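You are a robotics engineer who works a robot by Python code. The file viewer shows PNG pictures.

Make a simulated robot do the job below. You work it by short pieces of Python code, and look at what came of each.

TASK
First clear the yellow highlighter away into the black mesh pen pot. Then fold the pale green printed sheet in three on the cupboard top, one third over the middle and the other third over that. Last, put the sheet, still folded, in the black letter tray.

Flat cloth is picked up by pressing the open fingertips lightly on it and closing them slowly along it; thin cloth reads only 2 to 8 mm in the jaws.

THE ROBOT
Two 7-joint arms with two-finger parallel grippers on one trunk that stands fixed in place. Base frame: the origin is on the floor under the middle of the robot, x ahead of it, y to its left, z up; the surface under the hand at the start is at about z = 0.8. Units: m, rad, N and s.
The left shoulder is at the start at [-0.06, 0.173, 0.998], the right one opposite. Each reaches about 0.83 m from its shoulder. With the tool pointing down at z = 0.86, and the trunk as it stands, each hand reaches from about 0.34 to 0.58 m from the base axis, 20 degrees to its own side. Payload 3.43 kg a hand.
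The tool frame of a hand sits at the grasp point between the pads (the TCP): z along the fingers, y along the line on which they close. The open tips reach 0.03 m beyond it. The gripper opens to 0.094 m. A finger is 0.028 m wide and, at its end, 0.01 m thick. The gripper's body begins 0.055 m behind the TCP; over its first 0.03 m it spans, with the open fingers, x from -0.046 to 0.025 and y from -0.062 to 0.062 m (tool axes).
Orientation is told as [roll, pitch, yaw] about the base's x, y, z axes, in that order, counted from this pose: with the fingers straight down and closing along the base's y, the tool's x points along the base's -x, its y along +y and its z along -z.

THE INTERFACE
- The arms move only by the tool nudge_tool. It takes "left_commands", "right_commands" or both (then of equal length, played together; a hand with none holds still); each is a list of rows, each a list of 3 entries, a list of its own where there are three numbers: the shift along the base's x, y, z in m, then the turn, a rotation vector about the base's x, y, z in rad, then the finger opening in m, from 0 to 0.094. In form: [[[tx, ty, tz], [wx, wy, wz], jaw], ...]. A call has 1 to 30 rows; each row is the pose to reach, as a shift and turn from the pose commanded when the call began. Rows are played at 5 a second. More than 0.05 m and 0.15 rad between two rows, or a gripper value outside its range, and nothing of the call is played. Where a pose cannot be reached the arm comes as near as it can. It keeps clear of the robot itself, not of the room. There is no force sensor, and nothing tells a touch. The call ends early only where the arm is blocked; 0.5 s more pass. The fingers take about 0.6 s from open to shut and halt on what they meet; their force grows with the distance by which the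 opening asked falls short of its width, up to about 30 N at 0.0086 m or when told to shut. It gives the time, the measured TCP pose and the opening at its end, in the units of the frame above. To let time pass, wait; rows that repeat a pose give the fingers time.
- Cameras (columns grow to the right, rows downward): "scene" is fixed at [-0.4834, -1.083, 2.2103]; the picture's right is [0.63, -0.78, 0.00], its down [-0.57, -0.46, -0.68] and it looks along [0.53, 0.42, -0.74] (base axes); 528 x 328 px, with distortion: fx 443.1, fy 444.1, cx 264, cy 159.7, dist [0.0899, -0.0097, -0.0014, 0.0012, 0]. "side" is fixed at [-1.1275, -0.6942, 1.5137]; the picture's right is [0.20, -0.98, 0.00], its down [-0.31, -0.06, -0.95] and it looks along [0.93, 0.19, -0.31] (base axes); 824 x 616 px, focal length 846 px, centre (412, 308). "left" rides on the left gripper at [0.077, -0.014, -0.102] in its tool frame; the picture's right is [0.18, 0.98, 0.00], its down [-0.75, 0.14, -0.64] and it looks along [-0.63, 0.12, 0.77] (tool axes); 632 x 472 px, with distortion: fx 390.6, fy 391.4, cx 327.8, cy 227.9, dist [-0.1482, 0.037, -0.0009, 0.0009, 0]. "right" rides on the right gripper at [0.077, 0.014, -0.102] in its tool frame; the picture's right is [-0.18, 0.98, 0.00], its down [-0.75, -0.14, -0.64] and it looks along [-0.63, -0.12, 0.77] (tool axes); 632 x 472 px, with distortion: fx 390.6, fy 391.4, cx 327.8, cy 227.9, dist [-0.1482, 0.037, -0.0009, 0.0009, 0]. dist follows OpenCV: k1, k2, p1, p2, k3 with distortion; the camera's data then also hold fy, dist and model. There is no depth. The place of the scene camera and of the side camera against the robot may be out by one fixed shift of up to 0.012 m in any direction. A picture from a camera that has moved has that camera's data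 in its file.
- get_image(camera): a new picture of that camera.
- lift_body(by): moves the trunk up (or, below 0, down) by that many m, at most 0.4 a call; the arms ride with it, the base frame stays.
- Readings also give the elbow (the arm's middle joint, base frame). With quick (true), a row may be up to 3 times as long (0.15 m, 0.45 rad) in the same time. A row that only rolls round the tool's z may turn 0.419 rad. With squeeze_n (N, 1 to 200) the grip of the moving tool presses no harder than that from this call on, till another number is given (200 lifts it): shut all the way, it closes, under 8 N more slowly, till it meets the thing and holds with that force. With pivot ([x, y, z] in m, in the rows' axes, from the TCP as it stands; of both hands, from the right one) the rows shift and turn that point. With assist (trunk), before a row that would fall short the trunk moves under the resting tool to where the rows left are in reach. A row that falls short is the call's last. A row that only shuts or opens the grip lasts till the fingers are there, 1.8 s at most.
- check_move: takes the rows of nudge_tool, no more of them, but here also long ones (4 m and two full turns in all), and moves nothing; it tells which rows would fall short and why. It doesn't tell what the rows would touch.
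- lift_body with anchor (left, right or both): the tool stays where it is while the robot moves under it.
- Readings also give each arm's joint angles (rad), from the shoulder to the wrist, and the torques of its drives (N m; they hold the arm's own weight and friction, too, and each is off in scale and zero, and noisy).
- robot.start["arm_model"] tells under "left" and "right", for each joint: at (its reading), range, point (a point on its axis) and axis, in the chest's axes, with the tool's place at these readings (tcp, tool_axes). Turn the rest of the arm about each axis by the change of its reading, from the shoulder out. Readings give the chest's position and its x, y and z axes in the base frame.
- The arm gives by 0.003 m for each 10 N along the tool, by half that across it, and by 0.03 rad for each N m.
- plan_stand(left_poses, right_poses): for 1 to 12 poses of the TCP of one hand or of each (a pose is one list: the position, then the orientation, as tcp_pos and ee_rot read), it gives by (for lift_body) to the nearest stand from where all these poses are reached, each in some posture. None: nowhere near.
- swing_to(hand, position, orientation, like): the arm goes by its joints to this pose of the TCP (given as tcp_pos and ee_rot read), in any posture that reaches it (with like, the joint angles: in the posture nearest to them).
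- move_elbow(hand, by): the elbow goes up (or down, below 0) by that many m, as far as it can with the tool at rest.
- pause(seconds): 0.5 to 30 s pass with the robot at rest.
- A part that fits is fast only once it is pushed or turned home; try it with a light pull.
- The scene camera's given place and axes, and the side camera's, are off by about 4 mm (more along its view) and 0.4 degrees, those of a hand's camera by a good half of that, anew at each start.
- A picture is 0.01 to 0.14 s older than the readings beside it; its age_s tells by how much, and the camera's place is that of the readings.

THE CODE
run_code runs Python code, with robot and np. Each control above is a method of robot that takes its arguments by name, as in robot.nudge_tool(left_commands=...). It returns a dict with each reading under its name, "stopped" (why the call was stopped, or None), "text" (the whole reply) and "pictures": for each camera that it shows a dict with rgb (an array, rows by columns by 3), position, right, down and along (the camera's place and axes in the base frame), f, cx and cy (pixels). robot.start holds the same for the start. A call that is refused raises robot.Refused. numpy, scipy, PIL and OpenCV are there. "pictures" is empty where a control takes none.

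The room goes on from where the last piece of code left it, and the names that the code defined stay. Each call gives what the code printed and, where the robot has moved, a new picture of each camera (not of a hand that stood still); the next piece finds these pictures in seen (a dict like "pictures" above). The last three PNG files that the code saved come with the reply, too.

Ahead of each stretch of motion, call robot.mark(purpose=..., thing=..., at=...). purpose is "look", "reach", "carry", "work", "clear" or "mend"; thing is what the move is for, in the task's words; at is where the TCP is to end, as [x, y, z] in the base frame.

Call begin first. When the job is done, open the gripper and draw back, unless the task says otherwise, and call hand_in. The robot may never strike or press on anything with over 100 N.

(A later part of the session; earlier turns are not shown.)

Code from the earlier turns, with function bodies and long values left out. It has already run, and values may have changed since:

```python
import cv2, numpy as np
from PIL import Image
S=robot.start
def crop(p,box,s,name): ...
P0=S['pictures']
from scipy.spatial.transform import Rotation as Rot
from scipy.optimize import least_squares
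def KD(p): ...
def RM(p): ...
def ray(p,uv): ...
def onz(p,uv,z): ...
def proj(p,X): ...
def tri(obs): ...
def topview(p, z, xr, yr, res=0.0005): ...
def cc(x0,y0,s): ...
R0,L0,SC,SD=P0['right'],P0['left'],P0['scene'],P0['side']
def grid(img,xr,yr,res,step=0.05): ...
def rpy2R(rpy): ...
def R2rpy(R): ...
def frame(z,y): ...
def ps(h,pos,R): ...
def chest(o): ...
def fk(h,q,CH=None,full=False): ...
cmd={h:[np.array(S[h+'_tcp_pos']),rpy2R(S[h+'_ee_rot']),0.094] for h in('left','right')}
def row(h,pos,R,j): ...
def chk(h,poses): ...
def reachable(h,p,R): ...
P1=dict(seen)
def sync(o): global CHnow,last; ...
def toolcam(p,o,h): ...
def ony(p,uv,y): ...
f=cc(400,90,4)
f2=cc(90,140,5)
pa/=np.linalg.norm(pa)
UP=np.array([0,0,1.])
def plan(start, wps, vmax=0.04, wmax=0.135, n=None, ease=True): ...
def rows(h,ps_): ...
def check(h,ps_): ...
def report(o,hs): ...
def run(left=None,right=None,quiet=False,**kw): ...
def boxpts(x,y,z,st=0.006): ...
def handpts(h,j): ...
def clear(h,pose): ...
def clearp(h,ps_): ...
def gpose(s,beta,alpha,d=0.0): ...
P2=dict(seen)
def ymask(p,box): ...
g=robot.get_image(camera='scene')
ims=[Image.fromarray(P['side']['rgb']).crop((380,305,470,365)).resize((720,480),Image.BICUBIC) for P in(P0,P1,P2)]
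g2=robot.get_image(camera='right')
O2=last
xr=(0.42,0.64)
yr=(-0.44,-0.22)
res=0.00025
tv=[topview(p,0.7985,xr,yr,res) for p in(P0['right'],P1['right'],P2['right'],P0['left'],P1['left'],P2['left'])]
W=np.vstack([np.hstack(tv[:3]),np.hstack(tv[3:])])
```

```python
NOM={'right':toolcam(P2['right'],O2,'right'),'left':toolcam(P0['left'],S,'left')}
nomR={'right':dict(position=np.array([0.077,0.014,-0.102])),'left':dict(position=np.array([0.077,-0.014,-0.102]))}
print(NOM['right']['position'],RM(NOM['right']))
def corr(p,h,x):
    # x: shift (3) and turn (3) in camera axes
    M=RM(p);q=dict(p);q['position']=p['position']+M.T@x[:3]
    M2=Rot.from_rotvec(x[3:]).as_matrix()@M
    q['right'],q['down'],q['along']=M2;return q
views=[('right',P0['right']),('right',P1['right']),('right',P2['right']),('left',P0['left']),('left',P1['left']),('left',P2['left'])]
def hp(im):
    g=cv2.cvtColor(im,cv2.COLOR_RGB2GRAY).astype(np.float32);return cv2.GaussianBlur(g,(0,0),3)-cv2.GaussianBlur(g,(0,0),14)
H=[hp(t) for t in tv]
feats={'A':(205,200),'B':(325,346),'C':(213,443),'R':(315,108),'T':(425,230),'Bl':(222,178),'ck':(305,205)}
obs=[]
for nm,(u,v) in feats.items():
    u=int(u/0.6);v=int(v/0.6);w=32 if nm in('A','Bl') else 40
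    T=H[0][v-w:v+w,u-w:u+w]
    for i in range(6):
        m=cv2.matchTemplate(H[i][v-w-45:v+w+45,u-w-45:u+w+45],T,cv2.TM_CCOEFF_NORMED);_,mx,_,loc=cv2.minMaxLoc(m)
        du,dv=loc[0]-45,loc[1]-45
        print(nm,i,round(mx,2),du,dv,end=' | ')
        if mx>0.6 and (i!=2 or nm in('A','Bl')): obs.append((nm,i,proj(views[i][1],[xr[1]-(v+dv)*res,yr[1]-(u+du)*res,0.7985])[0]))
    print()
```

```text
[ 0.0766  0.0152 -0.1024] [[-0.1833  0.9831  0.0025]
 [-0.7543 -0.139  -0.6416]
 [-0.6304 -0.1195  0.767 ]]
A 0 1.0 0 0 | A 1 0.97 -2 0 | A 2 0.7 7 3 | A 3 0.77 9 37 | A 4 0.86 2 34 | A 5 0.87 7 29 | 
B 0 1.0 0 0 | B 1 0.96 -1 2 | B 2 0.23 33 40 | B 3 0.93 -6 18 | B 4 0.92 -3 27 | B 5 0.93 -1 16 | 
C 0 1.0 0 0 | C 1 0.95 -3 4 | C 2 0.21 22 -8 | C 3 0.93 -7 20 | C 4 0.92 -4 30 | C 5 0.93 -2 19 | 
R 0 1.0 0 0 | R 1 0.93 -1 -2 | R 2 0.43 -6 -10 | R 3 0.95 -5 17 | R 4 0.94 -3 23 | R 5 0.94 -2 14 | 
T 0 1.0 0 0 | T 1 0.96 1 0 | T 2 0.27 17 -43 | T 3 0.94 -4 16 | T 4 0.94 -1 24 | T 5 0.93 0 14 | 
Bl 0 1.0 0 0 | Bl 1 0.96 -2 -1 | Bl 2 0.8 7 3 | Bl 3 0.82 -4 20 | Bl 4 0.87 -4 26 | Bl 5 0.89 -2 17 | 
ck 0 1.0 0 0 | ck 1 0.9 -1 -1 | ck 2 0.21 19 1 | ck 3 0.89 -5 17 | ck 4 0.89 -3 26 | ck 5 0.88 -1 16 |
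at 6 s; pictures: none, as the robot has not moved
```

```python
obs=[o_ for o_ in obs if not(o_[0]=='A' and o_[1]>=2)]
names=list(feats)
fb=cc(220,110,6)
def tcam(h):
    s=1 if h=='right' else -1
    M=np.array([[-0.1833*s,0.9831,0.0],[-0.7535,-0.1405*s,-0.6423],[-0.6314,-0.1177*s,0.7665]])
    q=dict(P0[h]);q['position']=np.array([0.077,0.0143*s,-0.102]);q['right'],q['down'],q['along']=M;return q
tipobs=[('right',0.047,0,f(186,115)),('right',0.047,1,f(186,365)),('right',-0.047,0,f2(573,95)),('right',-0.047,1,f2(692,365)),
 ('right',0.018,0,fb(901,121)),('right',-0.018,0,fb(328,218)),('right',-0.018,1,fb(427,548)),
 ('left',-0.047,0,(207,107.5)),('left',0.047,0,(455,150.5)),('left',0.047,1,(432.5,205))]
def resid(x):
    cx={'right':x[:6],'left':x[6:12]};z=x[12];tx=x[13:15];tz=x[15];dy=x[16];F=x[17:17+2*len(names)].reshape(-1,2);E_=x[17+2*len(names):].reshape(-1,6)
    r=[]
    for nm,i,uv in obs:
        h,p=views[i];r+=list((proj(corr(p,h,cx[h]+E_[i]),[*F[names.index(nm)],z])[0]-uv)/0.3)
    for h,y,k,uv in tipobs:
        r+=list((proj(corr(tcam(h),h,cx[h]),[tx[k],y+np.sign(y)*dy,tz])[0]-uv)/0.8)
    sg=np.array([0.0015]*3+[0.003]*3)
    r+=list(x[:6]/sg)+list(x[6:12]/sg)+[(tz-0.03)/0.001,dy/0.001]+list((E_/np.array([0.0004]*3+[0.0012]*3)).ravel())
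    return np.array(r)
x0=np.concatenate([np.zeros(12),[0.7985,0.01,-0.018,0.03,0],np.array([[xr[1]-v/0.6*res,yr[1]-u/0.6*res] for u,v in feats.values()]).ravel(),np.zeros(36)])
sol=least_squares(resid,x0,x_scale=0.001);x=sol.x
cov=np.linalg.inv(sol.jac.T@sol.jac);sd_=np.sqrt(np.diag(cov))
print(x[:17],sd_[:17],sol.cost,len(sol.fun))
CX={'right':x[:6],'left':x[6:12]}
pr=corr(P2['right'],'right',CX['right']);g=cc(330,0,5)
for z in (0.8055,0.8075,0.8095):
    print(z,[onz(pr,g(*uv),z) for uv in[(425,372),(447,695),(395,5)]])
for a,b in[((352,362),(497,352)),((320,5),(470,5)),((380,640),(510,640))]:
    d1=ray(pr,g(*a))[1];d2=ray(pr,g(*b))[1];c=onz(pr,g((a[0]+b[0])/2,a[1]),0.8075)
    n1=np.cross(d1,pa);n1/=np.linalg.norm(n1);n2=np.cross(d2,pa);n2/=np.linalg.norm(n2)
    print('dia',abs(n1@(c-pr['position']))+abs(n2@(c-pr['position'])))
```

```text
[ 0.0007 -0.0011 -0.0032  0.0004  0.0026  0.0026 -0.0006  0.0015  0.0008
  0.002   0.0003  0.0001  0.7982  0.0131 -0.0142  0.0305  0.0003] [0.0004 0.0009 0.0009 0.0021 0.0018 0.0019 0.0003 0.0009 0.0009 0.002
 0.0016 0.0019 0.0018 0.001  0.0011 0.0008 0.0003] 19.161472314397788 136
0.8055 [array([ 0.7643, -0.3698,  0.8055]), array([ 0.7442, -0.4073,  0.8055]), array([ 0.7835, -0.3338,  0.8055])]
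0.8075 [array([ 0.7631, -0.3681,  0.8075]), array([ 0.7432, -0.4052,  0.8075]), array([ 0.782 , -0.3325,  0.8075])]
0.8095 [array([ 0.7618, -0.3664,  0.8095]), array([ 0.7422, -0.403 ,  0.8095]), array([ 0.7805, -0.3312,  0.8095])]
dia 0.016592736200792303
dia 0.015601851622928382
dia 0.016111949029080405
at 6 s; pictures: none, as the robot has not moved
```

```python
def cam(p,h): return corr(p,h,CX[h])
def handpts(h,j):
    s=1 if h=='right' else -1;w=j/2
    F=np.vstack([boxpts((-0.014,0.014),(w,w+0.01),(0.005,0.03)),boxpts((-0.014,0.014),(-w-0.01,-w),(0.005,0.03)),
       boxpts((-0.015,0.015),(w,w+0.016),(-0.055,0.005)),boxpts((-0.015,0.015),(-w-0.016,-w),(-0.055,0.005))])
    B=np.vstack([boxpts((-0.028,0.025),(-0.062,0.062),(-0.115,-0.055)),boxpts((-0.046,0.025),(-0.03,0.03),(-0.1,-0.055)),boxpts((-0.042,0.042),(-0.042,0.042),(-0.245,-0.115),0.01),
       boxpts((0.04,0.105),(s*0.014-0.022,s*0.014+0.022),(-0.14,-0.088),0.008)])
    return F,B
ZT=0.798
E=np.array([0.7425,-0.4065,ZT+0.008]);pa=np.array([0.470,0.883,0]);pa/=np.linalg.norm(pa);pn=np.array([pa[1],-pa[0],0])
SH=fk('right',last['right_joint angles'],full=True)[2][1];print(SH)
print('pot',onz(cam(P1['right'],'right'),cc(320,210,7)(280,243),ZT+0.005))
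def Raz(az,pit,rho):
    z=np.array([np.cos(az)*np.cos(pit),np.sin(az)*np.cos(pit),-np.sin(pit)])
    return frame(z,UP)@Rot.from_rotvec([0,0,rho]).as_matrix()
# finger's lower outer tip point over the pen at s, e beyond its axis
def spose(s,e,az,pit,rho,j=0.094,dz=0):
    R=Raz(az,pit,rho);tip=np.array([0,-j/2-0.01,0.03])
    return E+s*pa+e*pn+UP*(0.008+dz-e*np.tan(pit))-R@tip,R,j
for rho in(0,-0.3):
 for pit in(0.05,0.12,0.2):
  for az in(-0.23,-0.3,-0.37):
    out=[]
    for s in(0.04,0.05,0.06):
        es=[e for e in np.arange(-0.01,0.04,0.001) if np.linalg.norm(spose(s,e,az,pit,rho)[0]-0.205*Raz(az,pit,rho)[:,2]-SH)<0.6228]
        c=clear('right',spose(s,es[-1],az,pit,rho));out.append((s,round(float(es[-1]),3),round(float(min(c['potb'],c['potf'])),3),round(float(c['topb']),3)))
    print(rho,pit,az,out)
```

```text
[-0.0193 -0.1729  1.0619]
pot [ 0.6266 -0.4181  0.803 ]
0 0.05 -0.23 [(0.04, 0.023, -0.014, 0.014), (0.05, 0.02, -0.004, 0.014), (0.06, 0.018, 0.006, 0.014)]
0 0.05 -0.3 [(0.04, 0.022, -0.006, 0.014), (0.05, 0.02, 0.004, 0.014), (0.06, 0.017, 0.014, 0.014)]
0 0.05 -0.37 [(0.04, 0.021, 0.003, 0.014), (0.05, 0.018, 0.013, 0.014), (0.06, 0.015, 0.024, 0.015)]
0 0.12 -0.23 [(0.04, 0.021, -0.013, 0.019), (0.05, 0.019, -0.003, 0.019), (0.06, 0.017, 0.007, 0.019)]
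0 0.12 -0.3 [(0.04, 0.021, -0.005, 0.019), (0.05, 0.019, 0.005, 0.019), (0.06, 0.016, 0.015, 0.019)]
0 0.12 -0.37 [(0.04, 0.02, 0.003, 0.019), (0.05, 0.017, 0.013, 0.019), (0.06, 0.014, 0.024, 0.02)]
0 0.2 -0.23 [(0.04, 0.018, -0.012, 0.024), (0.05, 0.016, -0.002, 0.025), (0.06, 0.014, 0.008, 0.025)]
0 0.2 -0.3 [(0.04, 0.018, -0.005, 0.024), (0.05, 0.016, 0.005, 0.025), (0.06, 0.013, 0.015, 0.025)]
0 0.2 -0.37 [(0.04, 0.016, 0.004, 0.025), (0.05, 0.014, 0.014, 0.025), (0.06, 0.011, 0.024, 0.026)]
-0.3 0.05 -0.23 [(0.04, 0.022, -0.005, 0.007), (0.05, 0.02, 0.005, 0.007), (0.06, 0.017, 0.015, 0.007)]
-0.3 0.05 -0.3 [(0.04, 0.02, 0.004, 0.007), (0.05, 0.018, 0.014, 0.007), (0.06, 0.014, 0.025, 0.007)]
-0.3 0.05 -0.37 [(0.04, 0.017, 0.013, 0.007), (0.05, 0.014, 0.024, 0.007), (0.06, 0.01, 0.034, 0.008)]
-0.3 0.12 -0.23 [(0.04, 0.021, -0.005, 0.012), (0.05, 0.019, 0.005, 0.012), (0.06, 0.016, 0.015, 0.012)]
-0.3 0.12 -0.3 [(0.04, 0.02, 0.005, 0.012), (0.05, 0.017, 0.015, 0.012), (0.06, 0.014, 0.025, 0.012)]
-0.3 0.12 -0.37 [(0.04, 0.016, 0.014, 0.012), (0.05, 0.013, 0.024, 0.013), (0.06, 0.01, 0.034, 0.013)]
-0.3 0.2 -0.23 [(0.04, 0.018, -0.005, 0.017), (0.05, 0.016, 0.006, 0.018), (0.06, 0.013, 0.016, 0.018)]
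-0.3 0.2 -0.3 [(0.04, 0.017, 0.006, 0.018), (0.05, 0.014, 0.016, 0.018), (0.06, 0.011, 0.026, 0.019)]
-0.3 0.2 -0.37 [(0.04, 0.013, 0.014, 0.018), (0.05, 0.01, 0.024, 0.019), (0.06, 0.007, 0.035, 0.02)]
at 6 s; pictures: none, as the robot has not moved
```

```python
POT=np.array([0.628,-0.4185])
# rebase the commanded pose on the reading (the trunk settled a little)
cmd['right']=[np.array(last['right_tcp_pos']),rpy2R(last['right_ee_rot']),0.036]
def penclear(ps_,h='right'):
    m=9
    for p in ps_:
        W=np.vstack(handpts(h,p[2]))@p[1].T+p[0]-E;t=np.clip(W@pa,0,0.135);m=min(m,np.min(np.linalg.norm(W-t[:,None]*pa,axis=1))-0.008)
    return round(float(m),4)
hov=spose(0.058,0.016,-0.3,0.1,0,dz=0.009)
mid=spose(0.064,-0.025,-0.33,0.32,0,j=0.094,dz=0.022)
path=plan(tuple(cmd['right']),[mid,hov],vmax=0.015,wmax=0.12)
print(len(path),clearp('right',path),penclear(path),check('right',path+[spose(0.058,0.016,-0.3,0.1,0,dz=-0.002)]))
print(hov[0])
```

```text
11 {'potf': 0.0552, 'trayf': 0.2185, 'topf': 0.0199, 'potb': 0.0126, 'trayb': 0.1298, 'topb': 0.0269} 0.0054 every row is in reach
[ 0.7608 -0.3557  0.8811]
at 6 s; pictures: scene, side
```

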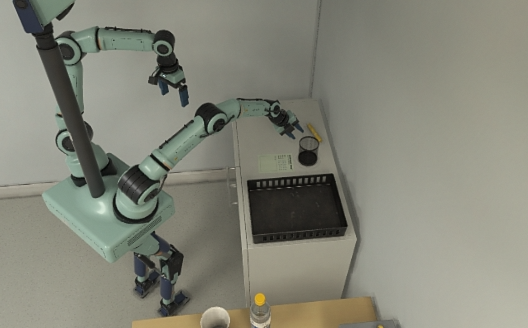

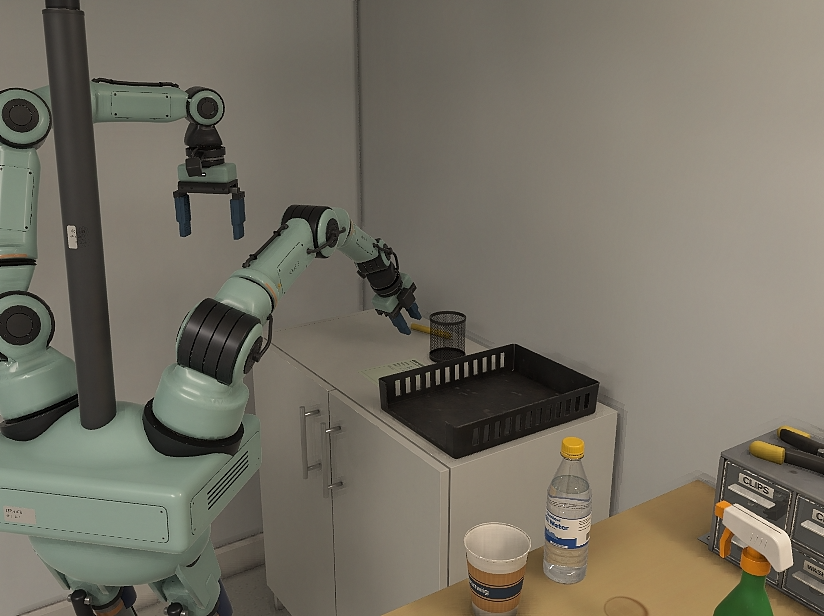

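```python
TRc=corr(tcam('right'),'right',CX['right'])
def onx(p,uv,x):
    o_,d=ray(p,uv);return o_+d*(x-o_[0])/d[0]
for xx in (0.014,0.010):
  print('x',xx)
  for uv in [(901,121),(980,104),(1030,108),(1065,140),(1090,215),(1118,322)]: print(uv,onx(TRc,fb(*uv),xx)-[0,0.018,0])
  for uv in [(328,218),(255,226),(205,248),(175,295),(150,380),(128,472),(38,510),(2,595)]: print(uv,onx(TRc,fb(*uv),xx)+[0,0.018,0])
  for uv in [(186,115),(255,100),(300,115),(340,175),(372,240),(440,243),(490,300),(535,380),(600,460),(693,597)]: print(uv,onx(TRc,f(*uv),xx)-[0,0.047,0])
```

```text
x 0.014
(901, 121) [0.014  0.0006 0.0289]
(980, 104) [0.014  0.0055 0.0295]
(1030, 108) [0.014  0.0084 0.0279]
(1065, 140) [0.014  0.0099 0.0231]
(1090, 215) [0.014  0.01   0.0137]
(1118, 322) [0.014  0.0098 0.0021]
(328, 218) [0.014  0.0001 0.0289]
(255, 226) [ 0.014  -0.0048  0.0296]
(205, 248) [ 0.014  -0.0079  0.0277]
(175, 295) [ 0.014  -0.009   0.0222]
(150, 380) [ 0.014  -0.0088  0.0123]
(128, 472) [ 0.014  -0.0083  0.0026]
(38, 510) [ 0.014  -0.0131  0.0003]
(2, 595) [ 0.014  -0.0135 -0.0073]
(186, 115) [ 0.014  -0.0003  0.0287]
(255, 100) [0.014  0.0064 0.0297]
(300, 115) [0.014  0.0093 0.0254]
(340, 175) [0.014  0.0092 0.0136]
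(372, 240) [0.014  0.0083 0.0027]
(440, 243) [0.014  0.0131 0.0009]
(490, 300) [ 0.014   0.0137 -0.0077]
(535, 380) [ 0.014   0.0129 -0.018 ]
(600, 460) [ 0.014   0.0134 -0.0272]
(693, 597) [ 0.014   0.0134 -0.0403]
x 0.01
(901, 121) [0.01   0.0007 0.037 ]
(980, 104) [0.01   0.006  0.0377]
(1030, 108) [0.01   0.0091 0.036 ]
(1065, 140) [0.01   0.0106 0.0308]
(1090, 215) [0.01   0.0107 0.0209]
(1118, 322) [0.01   0.0105 0.0085]
(328, 218) [ 0.01   -0.0019  0.0369]
(255, 226) [ 0.01   -0.0072  0.0377]
(205, 248) [ 0.01   -0.0104  0.0357]
(175, 295) [ 0.01   -0.0115  0.0298]
(150, 380) [ 0.01   -0.0114  0.0193]
(128, 472) [ 0.01   -0.0109  0.0091]
(38, 510) [ 0.01   -0.016   0.0066]
(2, 595) [ 0.01   -0.0164 -0.0014]
(186, 115) [0.01   0.0016 0.0367]
(255, 100) [0.01   0.0087 0.0378]
(300, 115) [0.01   0.0118 0.0333]
(340, 175) [0.01   0.0117 0.0208]
(372, 240) [0.01   0.0107 0.0092]
(440, 243) [0.01   0.0158 0.0073]
(490, 300) [ 0.01    0.0164 -0.0019]
(535, 380) [ 0.01    0.0156 -0.0128]
(600, 460) [ 0.01    0.0162 -0.0225]
(693, 597) [ 0.01    0.0161 -0.0364]
at 6 s; pictures: none, as the robot has not moved
```

```python
def handpts(h,j):
    s=1 if h=='right' else -1;w=j/2
    F=np.vstack([boxpts((-0.014,0.014),(w,w+0.01),(0.002,0.03),0.004),boxpts((-0.014,0.014),(-w-0.01,-w),(0.002,0.03),0.004),
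       boxpts((-0.015,0.015),(w,w+0.015),(-0.055,0.002)),boxpts((-0.015,0.015),(-w-0.015,-w),(-0.055,0.002))])
    B=np.vstack([boxpts((-0.028,0.025),(-0.062,0.062),(-0.115,-0.055)),boxpts((-0.046,0.025),(-0.03,0.03),(-0.1,-0.055)),boxpts((-0.042,0.042),(-0.042,0.042),(-0.245,-0.115),0.01),
       boxpts((0.04,0.105),(s*0.014-0.022,s*0.014+0.022),(-0.14,-0.088),0.008)])
    return F,B
hov=spose(0.059,0.015,-0.3,0.11,0,dz=0.011)
mid=spose(0.066,-0.025,-0.33,0.32,0,j=0.094,dz=0.027)
path=plan(tuple(cmd['right']),[mid,hov],vmax=0.012,wmax=0.11)
print(len(path),clearp('right',path),penclear(path))
robot.mark(purpose='mend',thing='yellow highlighter that rolled out of grasping reach',at=[float(x) for x in hov[0]])
o=run(right=path)
```

```text
13 {'potf': 0.0548, 'trayf': 0.2186, 'topf': 0.0234, 'potb': 0.0137, 'trayb': 0.1307, 'topb': 0.0297} 0.0104
right pos [ 0.7597 -0.3556  0.8833] err mm [-1.3 -1.1  0. ] rot err [-0.005  0.002  0.005] open 0.0918 
  q [0.009, 1.702, -1.66, 0.508, 0.654, -0.258, 2.307] tau [-9.0, -14.89, -4.42, -0.75, 0.52, -1.12, 0.18] elbow [0.2979, -0.1961, 0.9896]
t 8.9 stopped None chest [-0.0496, 0.0005, 1.0636]
at 9 s; pictures: scene, right, side
```

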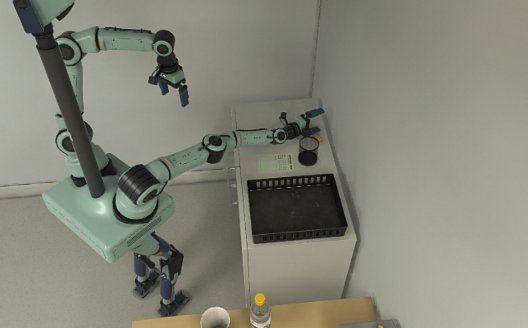

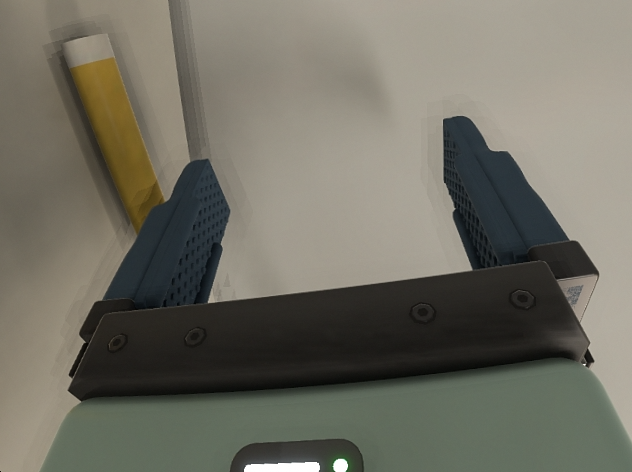

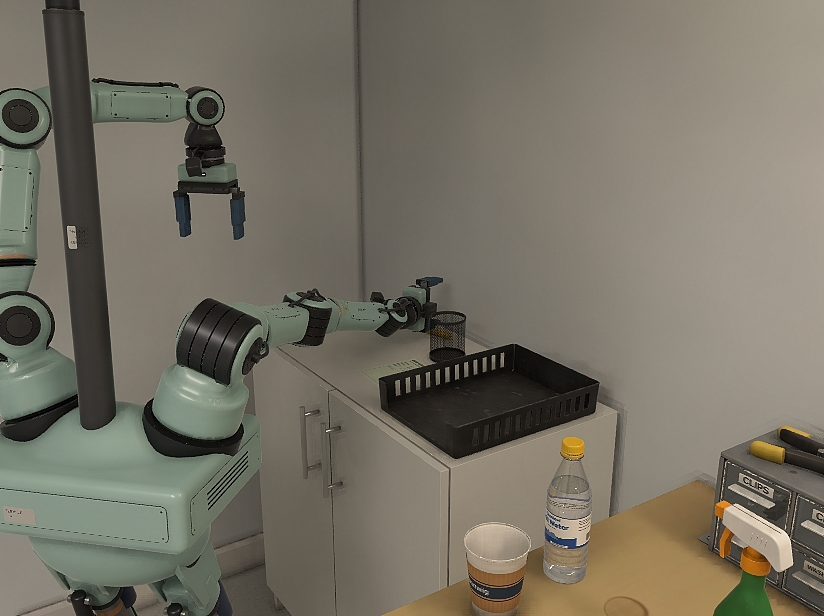

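```python
P3=dict(seen);O3=last
def silh(p,vs,u0,u1):
    a=p['rgb'].astype(float);m=(a[...,0]-a[...,2])/(a[...,0]+a[...,1]+1)
    out=[]
    for v in vs:
        r_=m[v,u0:u1];th=(np.percentile(r_,97)+np.median(r_))/2;i=np.nonzero(r_>th)[0]
        if len(i)<5: continue
        l,h_=i[0],i[-1]
        out+= [(u0+l-(r_[l]-th)/(r_[l]-r_[l-1]),v),(u0+h_+(r_[h_]-th)/(r_[h_]-r_[h_+1]),v)]
    return out
def fitpen(data,x0=None):
    rs=[ray(p,uv) for p,pts in data for uv in pts]
    def res_(x):
        d=np.array([np.cos(x[2]),np.sin(x[2]),0]);c=E+x[0]*pn;c[2]=x[1]
        return [(abs((c-o_)@np.cross(d,r_))/np.linalg.norm(np.cross(d,r_))-x[3])*1000 for o_,r_ in rs]
    s=least_squares(res_,x0 or [0,E[2],np.arctan2(pa[1],pa[0]),0.008],loss='soft_l1',f_scale=0.3,x_scale=[.001,.001,.01,.001]);return s.x,np.abs(s.fun).mean()
data=[(cam(P2['right'],'right'),silh(P2['right'],range(4,125,6),360,470)),(cam(P3['right'],'right'),silh(P3['right'],range(75,195,6),30,190))]
xp,er=fitpen(data);print(xp,er)
p=np.array(last['right_tcp_pos']);R=rpy2R(last['right_ee_rot'])
for t in([0.014,-0.056,0.026],[-0.014,-0.056,0.026],[0.014,-0.061,0.002],[-0.014,-0.061,0.002]):
    w=p+R@np.array(t)-E;print(t,'s,e,z',w@pa,w@pn,w[2]+E[2])
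q=np.array(last['right_joint angles'])
for q4 in(0.1,0.2,0.3,0.4,0.5,0.6):
    q[3]=q4;pts=fk('right',q,full=True)[2];print(q4,np.linalg.norm(pts[5]-pts[1]))
crop(P3['right'],(40,20,260,260),4,'a.png');crop(P3['side'],(370,260,490,370),8,'b.png')
```

```text
[-0.0102  0.8179  1.0798  0.0071] 0.26563634176769824
[0.014, -0.056, 0.026] s,e,z 0.07024994331675595 0.007905909132901024 0.8246992893068009
[-0.014, -0.056, 0.026] s,e,z 0.042775164463000524 0.013301919427606421 0.8248392887234683
[0.014, -0.061, 0.002] s,e,z 0.06553518926365767 -0.01604004906782946 0.8223836511512028
[-0.014, -0.061, 0.002] s,e,z 0.03806041040990225 -0.010644038773124066 0.8225236505678702
0.1 0.6227659210125583
0.2 0.6239922151821907
0.3 0.6236611631504093
0.4 0.621773599697351
0.5 0.6183342713852987
0.6 0.6133518251762546
at 9 s; pictures: a.png, b.png
```

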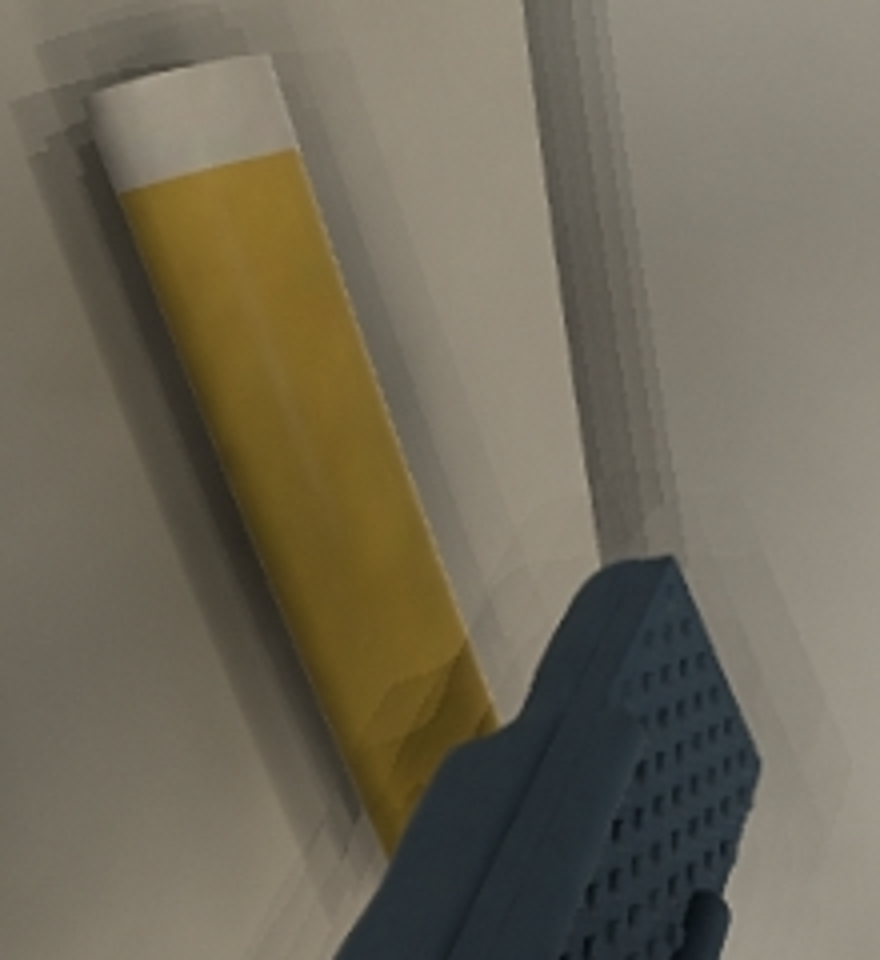

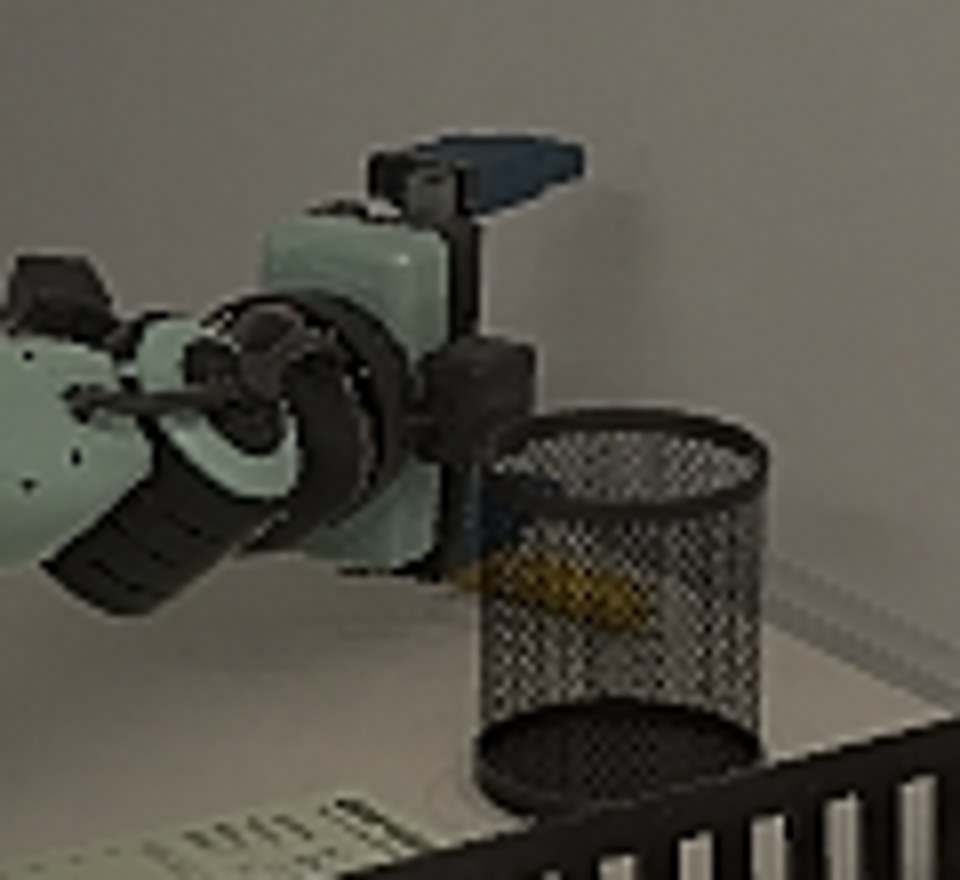

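```python
def fitpen1(p,pts,z,Eref=None):
    Eref=E if Eref is None else Eref
    rs=[ray(p,uv) for uv in pts]
    def res_(x):
        d=np.array([np.cos(x[1]),np.sin(x[1]),0]);c=Eref+x[0]*pn;c[2]=z
        return [(abs((c-o_)@np.cross(d,r_))/np.linalg.norm(np.cross(d,r_))-x[2])*1000 for o_,r_ in rs]
    m=np.mean([onz(p,uv,z) for uv in pts],0)
    s=least_squares(res_,[(m-Eref)@pn,np.arctan2(pa[1],pa[0]),0.008],loss='soft_l1',f_scale=0.3,x_scale=[.001,.01,.001]);return s.x,np.abs(s.fun).mean()
for z in(0.804,0.806,0.808,0.81):
    print(z,[fitpen1(p,pts,z) for p,pts in data])
print(data[0][0]['position'],data[1][0]['position'])
print('far end',[onz(data[1][0],cc(40,20,4)(182,75),z) for z in(0.806,0.814)])
p_,R_,pts,axs=fk('right',last['right_joint angles'],full=True)
print('wrist',pts[5],'axis6',axs[5])
SDo=dict(SD);
off=np.array([0.004,0.001,0.0085])
im=P3['side']['rgb'][260:370,340:490];im=cv2.resize(im,None,fx=8,fy=8,interpolation=cv2.INTER_CUBIC)
for X in [pts[5]+t*axs[5] for t in(-0.09,-0.06,-0.03,0,0.03,0.06,0.09)]+[p_]:
    u,v=proj(SD,X+off)[0];cv2.circle(im,(int((u-340+.5)*8),int((v-260+.5)*8)),4,(255,0,0),-1)
Image.fromarray(im).save('a.png')
crop(P3['scene'],(250,90,350,190),9,'b.png')
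```

```text
0.804 [(array([0.0031, 1.0835, 0.008 ]), np.float64(0.3434778802459272)), (array([0.0073, 1.0877, 0.008 ]), np.float64(0.030151177529898165))]
0.806 [(array([0.0013, 1.0835, 0.0079]), np.float64(0.33955236609119077)), (array([0.0049, 1.0877, 0.0078]), np.float64(0.029591020514902876))]
0.808 [(array([-0.0006,  1.0835,  0.0078]), np.float64(0.3356234849933025)), (array([0.0025, 1.0877, 0.0077]), np.float64(0.029030822875393787))]
0.81 [(array([-0.0025,  1.0835,  0.0077]), np.float64(0.3316912263875208)), (array([0.0001, 1.0877, 0.0075]), np.float64(0.028470585298833135))]
[ 0.6597 -0.2251  0.9745] [ 0.6865 -0.2491  0.9115]
far end [array([ 0.8054, -0.2994,  0.806 ]), array([ 0.7964, -0.2956,  0.814 ])]
wrist [ 0.566  -0.2951  0.9068] axis6 [ 0.1421  0.7276 -0.6712]
at 9 s; pictures: a.png, b.png
```

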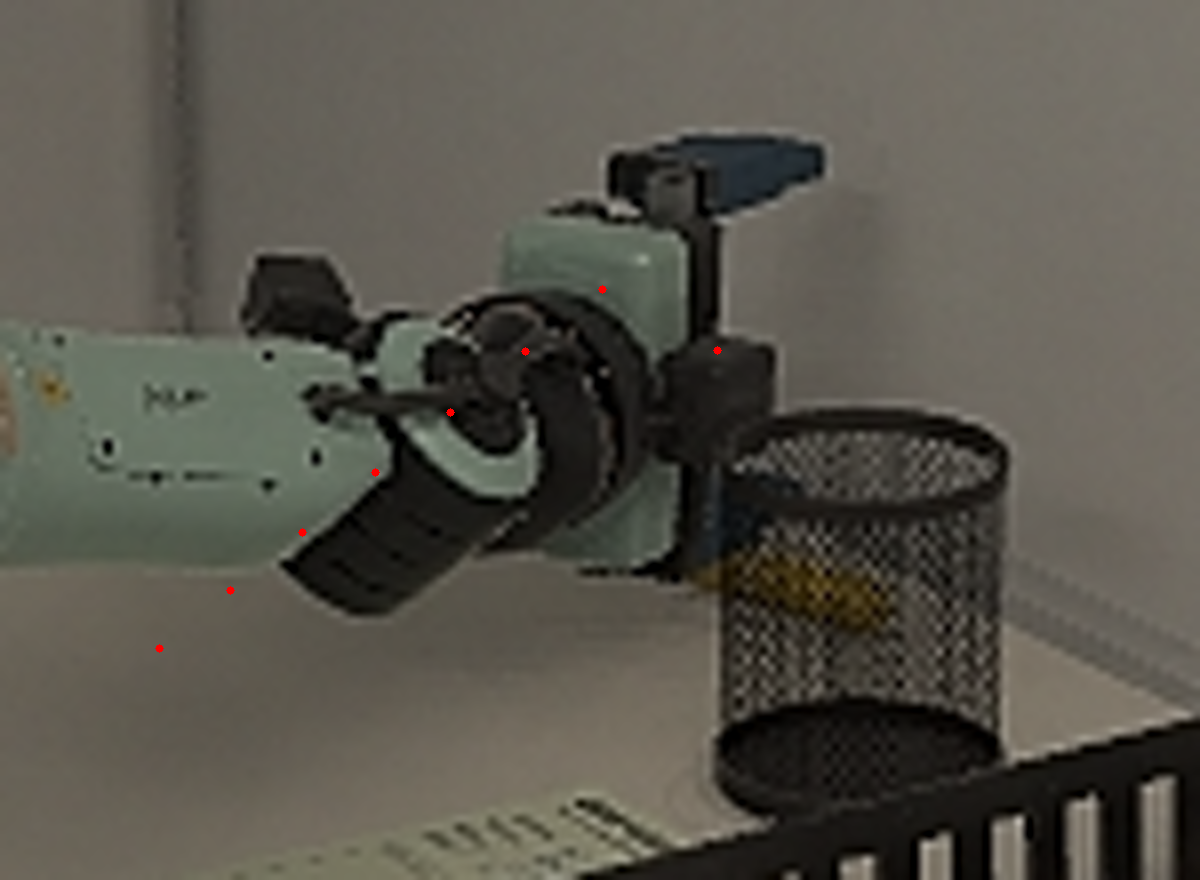

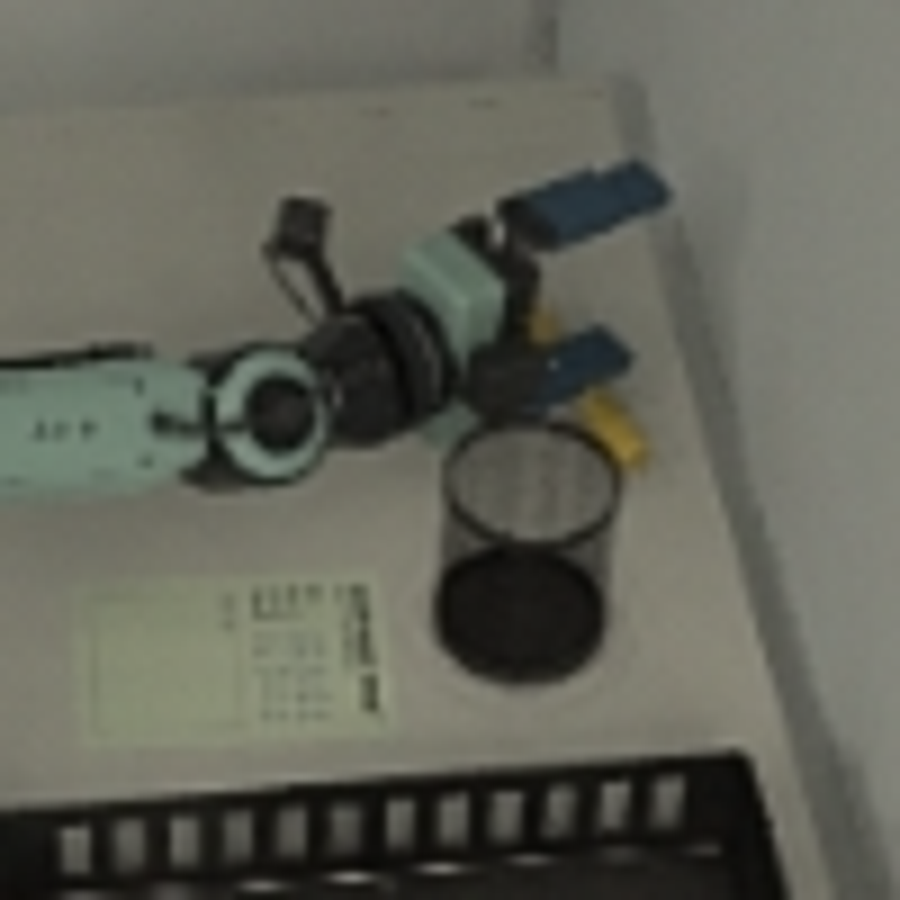

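```python
E=np.array([0.7425,-0.4065,0.806])+0.003*pn
for e in(0.014,0.015,0.016,0.017,0.018,0.019):
    ps_=spose(0.058,e,-0.3,0.10,0.0,dz=-0.003);print(e,round(np.linalg.norm(ps_[0]-0.205*ps_[1][:,2]-SH),4),check('right',[ps_])[:90])
```

```text
0.014 0.6231 every row is in reach
0.015 0.624 every row is in reach
0.016 0.625 every row is in reach
0.017 0.6259 every row is in reach
0.018 0.6269 every row is in reach
0.019 0.6278 right hand would fall short: row 1 (row 1: the arm is stretched; short by 0.005 m and 0.0
at 9 s; pictures: scene, side
```

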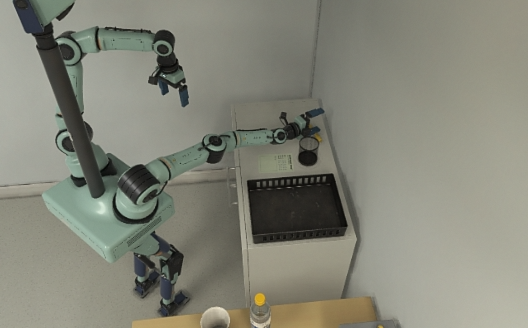

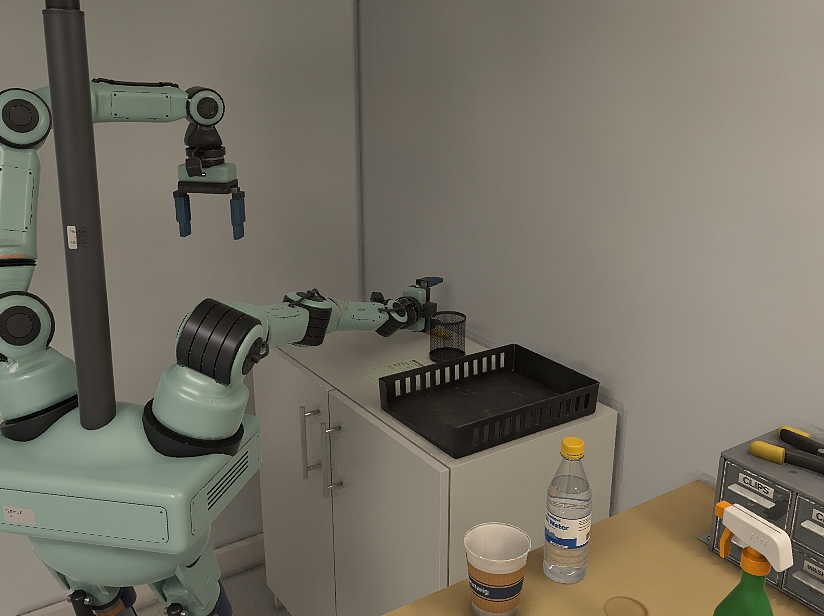

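```python
def jac(h,o):
    p,R,pts,axs=fk(h,o[h+'_joint angles'],full=True)
    return np.array([np.cross(a,p-q) for q,a in zip(pts,axs)]),np.array(axs)
def force(h,o,o0):
    J,_=jac(h,o);dt=np.array(o[h+'_joint torques'])-np.array(o0[h+'_joint torques'])
    return -np.linalg.solve(J.T@J+0.003*np.eye(3),J.T@dt)
def err(h,o): return (np.array(o[h+'_tcp_pos'])-cmd[h][0])*1000
sp=lambda dz:spose(0.058,0.014,-0.3,0.10,0.0,dz=dz)
o=run(right=plan(tuple(cmd['right']),[sp(0.004)],n=3));oref=o
for dz in(0.0028,0.0016,0.0004,-0.0008,-0.002):
    o=run(right=[sp(dz)],quiet=True);F=force('right',o,oref)
    print(dz,'err',err('right',o).round(1),'F',F.round(1),o['right_opening'],o['right_joint torques'],o['time'])
    if F[2]>2.5 or err('right',o)[2]-err('right',oref)[2]*0>1.3: break
```

```text
right pos [ 0.761  -0.3569  0.8782] err mm [-0.7 -0.8  1.9] rot err [ 0.001 -0.004  0.005] open 0.0918 
  q [0.056, 1.717, -1.7, 0.429, 0.833, -0.244, 2.171] tau [-8.27, -14.3, -3.76, -0.85, 0.4, -1.22, 0.11] elbow [0.2945, -0.2069, 0.9817]
t 9.8 stopped None chest [-0.0496, 0.0005, 1.0635]
0.0028 err [-0.4 -0.5  1.6] F [-1.1  0.4  0.2] 0.0918 [-8.18, -14.4, -3.73, -0.88, 0.43, -1.07, 0.14] 10.2
at 10 s; pictures: scene, right, side
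```

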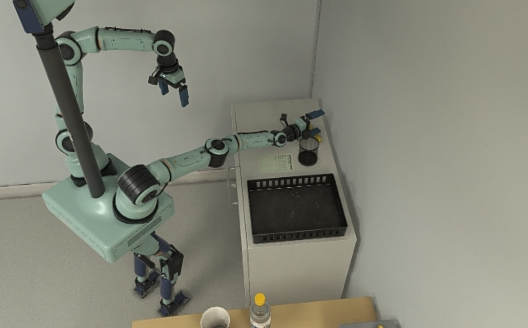

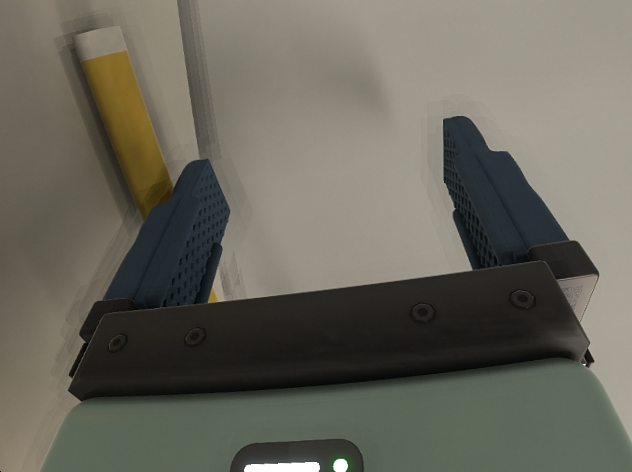

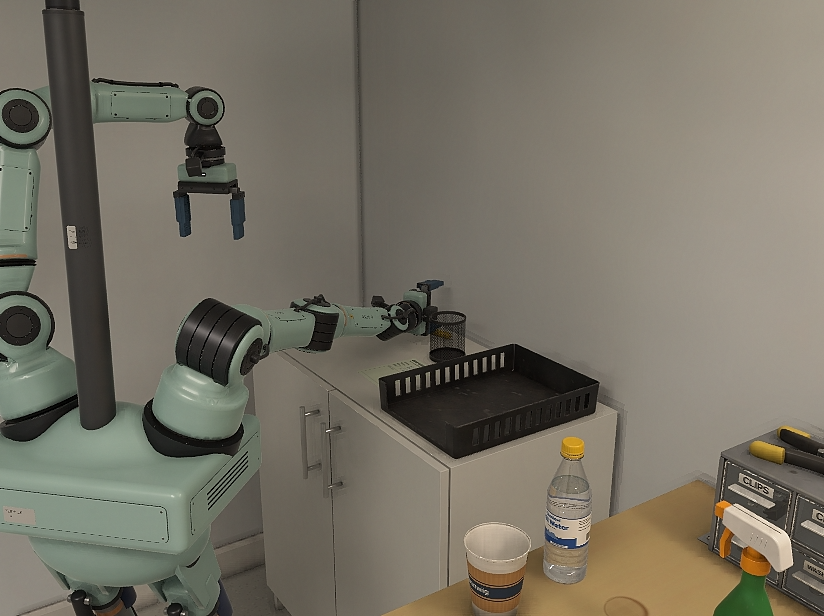

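```python
oref=o
for dz in(0.0,-0.0015,-0.003,-0.0042,-0.0054):
    o=run(right=[sp(dz)],quiet=True);F=force('right',o,oref)
    print(dz,'err',err('right',o).round(1),'F',F.round(1),o['right_opening'],o['right_joint torques'],o['time'])
    if F[2]>2.0: break
P4=dict(o['pictures'])
if 'right' in P4: print(fitpen1(cam(P4['right'],'right'),silh(P4['right'],range(70,170,6),30,190),0.806))
```

```text
0.0 err [0.5 0.8 2.3] F [-1.7  0.9  1.3] 0.0913 [-7.48, -13.99, -3.12, -0.91, 0.44, -0.87, 0.11] 10.7
-0.0015 err [-0.4 -0.6  2.5] F [-1.8  0.7  4.9] 0.0932 [-6.78, -11.39, -1.93, -0.69, 0.38, -0.04, 0.23] 11.9
at 12 s; pictures: scene, side
```

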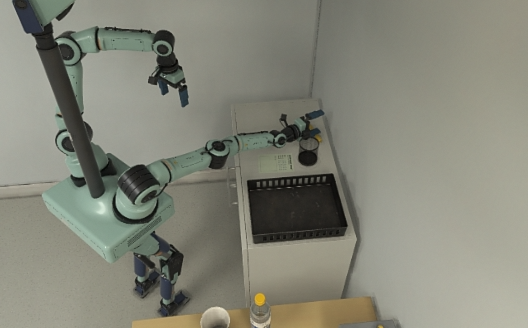

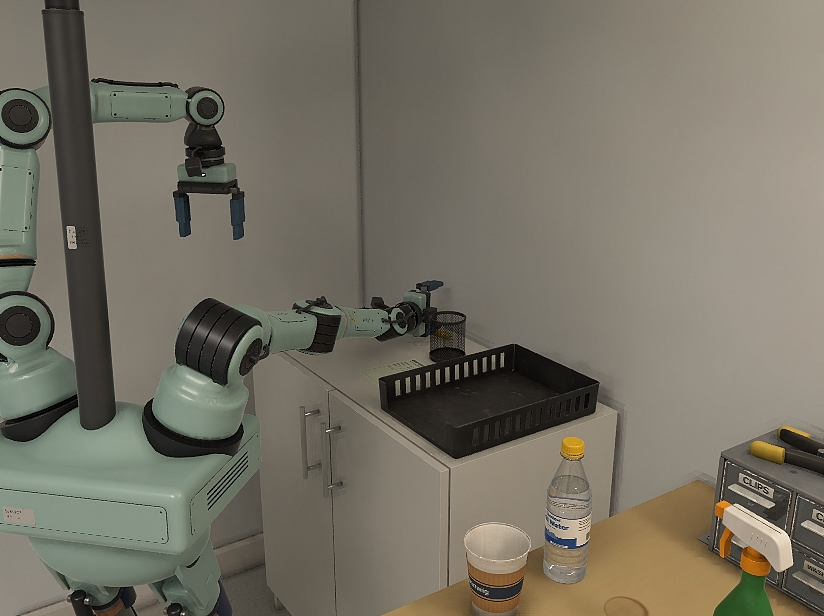

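```python
def pic(c): 
    p=robot.get_image(camera=c)['pictures'][c];return cam(p,c) if c in('left','right') else p
pp=pic('right');print(fitpen1(pp,silh(pp,range(70,170,6),30,190),0.8075));crop(pp,(40,10,260,250),4,'a.png')
p0,R0s,_=cmd['right']
st=[(p0-d*pn+h*UP,R0s,0.094) for d,h in[(0.010,0.0003),(0.028,0.0011),(0.048,0.004),(0.064,0.012),(0.072,0.018)]]
print(check('right',st),clearp('right',st))
robot.mark(purpose='mend',thing='yellow highlighter: roll it back into reach',at=[float(x) for x in st[-1][0]])
o=run(right=st)
```

```text
(array([0.0006, 1.0755, 0.0077]), np.float64(0.030629644051586212))
every row is in reach {'potf': 0.0507, 'trayf': 0.2211, 'topf': 0.0112, 'potb': 0.014, 'trayb': 0.1086, 'topb': 0.0169}
right pos [ 0.6983 -0.3223  0.8913] err mm [0.2 0.  2.5] rot err [-0.002 -0.003 -0.002] open 0.0937 
  q [-0.356, 1.695, -1.501, 1.204, 0.389, -0.592, 2.519] tau [-8.79, -12.39, -8.02, -0.43, 0.97, -0.79, 0.11] elbow [0.2918, -0.0839, 1.029]
t 13.3 stopped None chest [-0.0496, -0.0004, 1.0628]
at 13 s; pictures: scene, right, side, a.png
```

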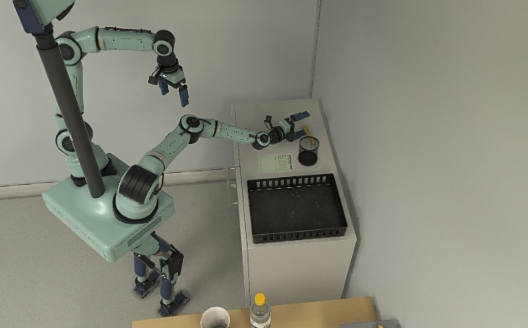

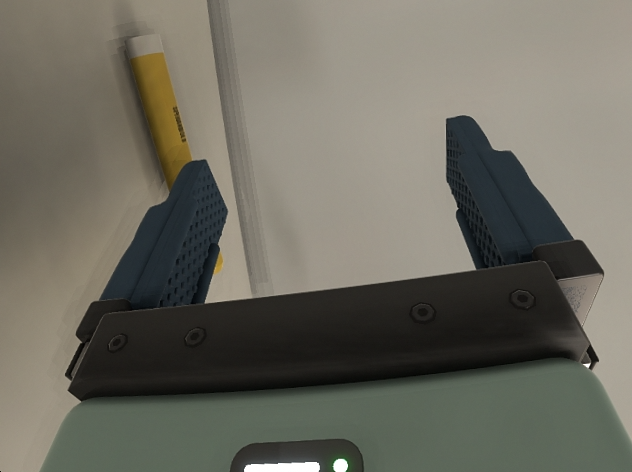

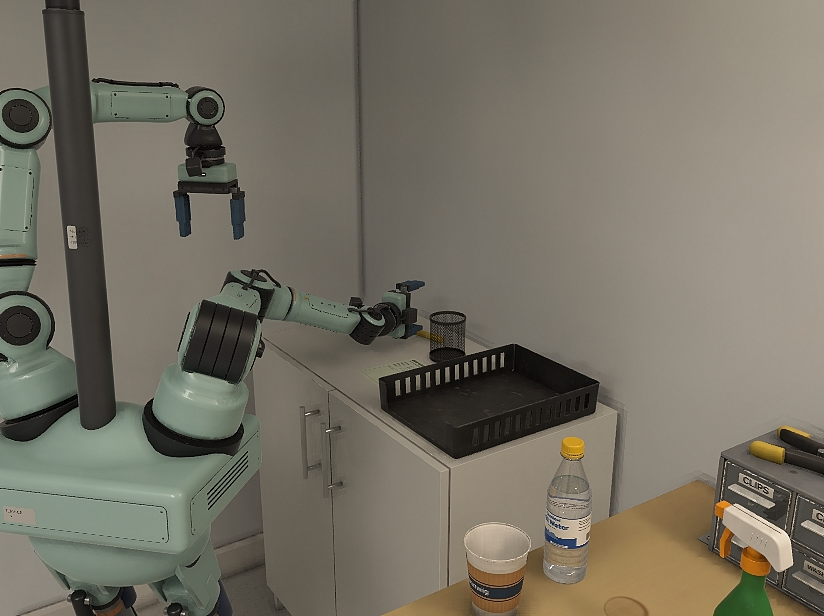

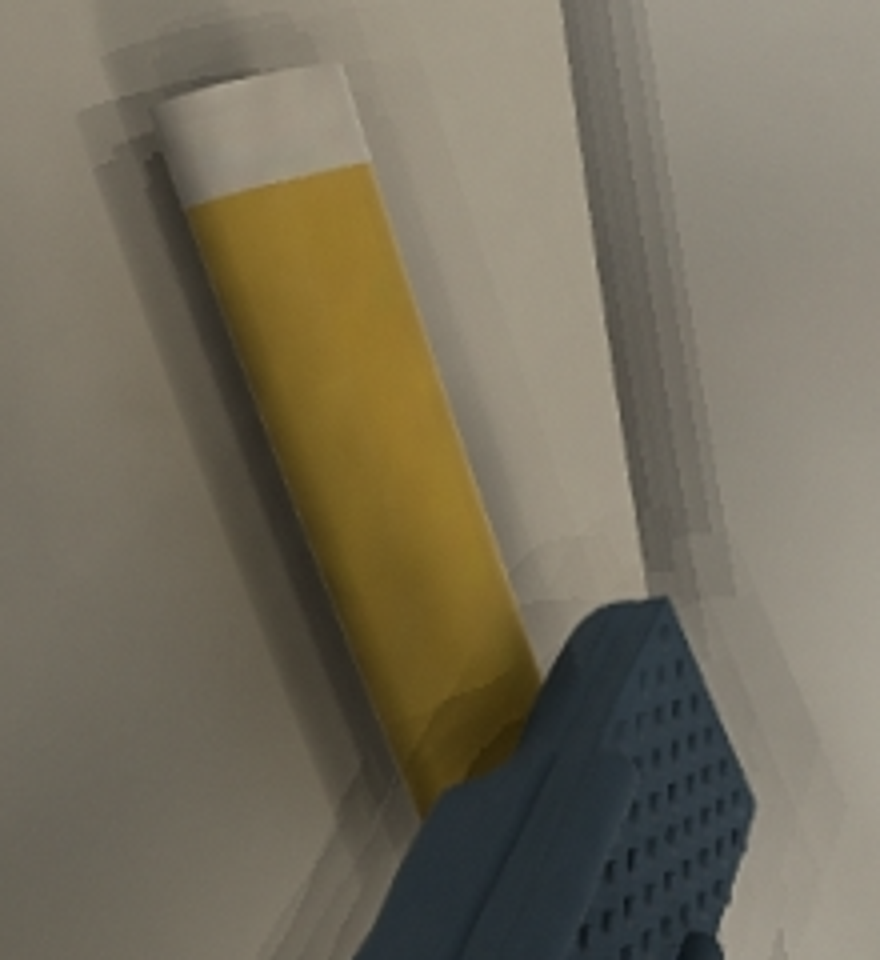

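```python
pp=cam(seen['right'],'right');print(fitpen1(pp,silh(pp,range(60,150,6),100,230),0.8075))
pp=pic('right');xq,_=fitpen1(pp,silh(pp,range(60,150,6),100,230),0.8075);print(xq)
print(ymask(seen['scene'],(280,110,335,160)),ymask(pic('scene'),(280,110,335,160)))
xr=(0.6,0.85);yr=(-0.48,-0.23)
Image.fromarray(grid(topview(pp,0.8075,xr,yr,0.00025),xr,yr,0.00025,0.025)).save('a.png')
```

```text
(array([-0.0337,  1.0005,  0.0076]), np.float64(0.0658090461083045))
[-0.0337  1.0003  0.0076]
(array([309.4164, 135.4615]), np.int64(303), np.int64(315), np.int64(126), np.int64(144)) (array([309.4204, 135.4369]), np.int64(303), np.int64(315), np.int64(126), np.int64(144))
at 13 s; pictures: a.png
```

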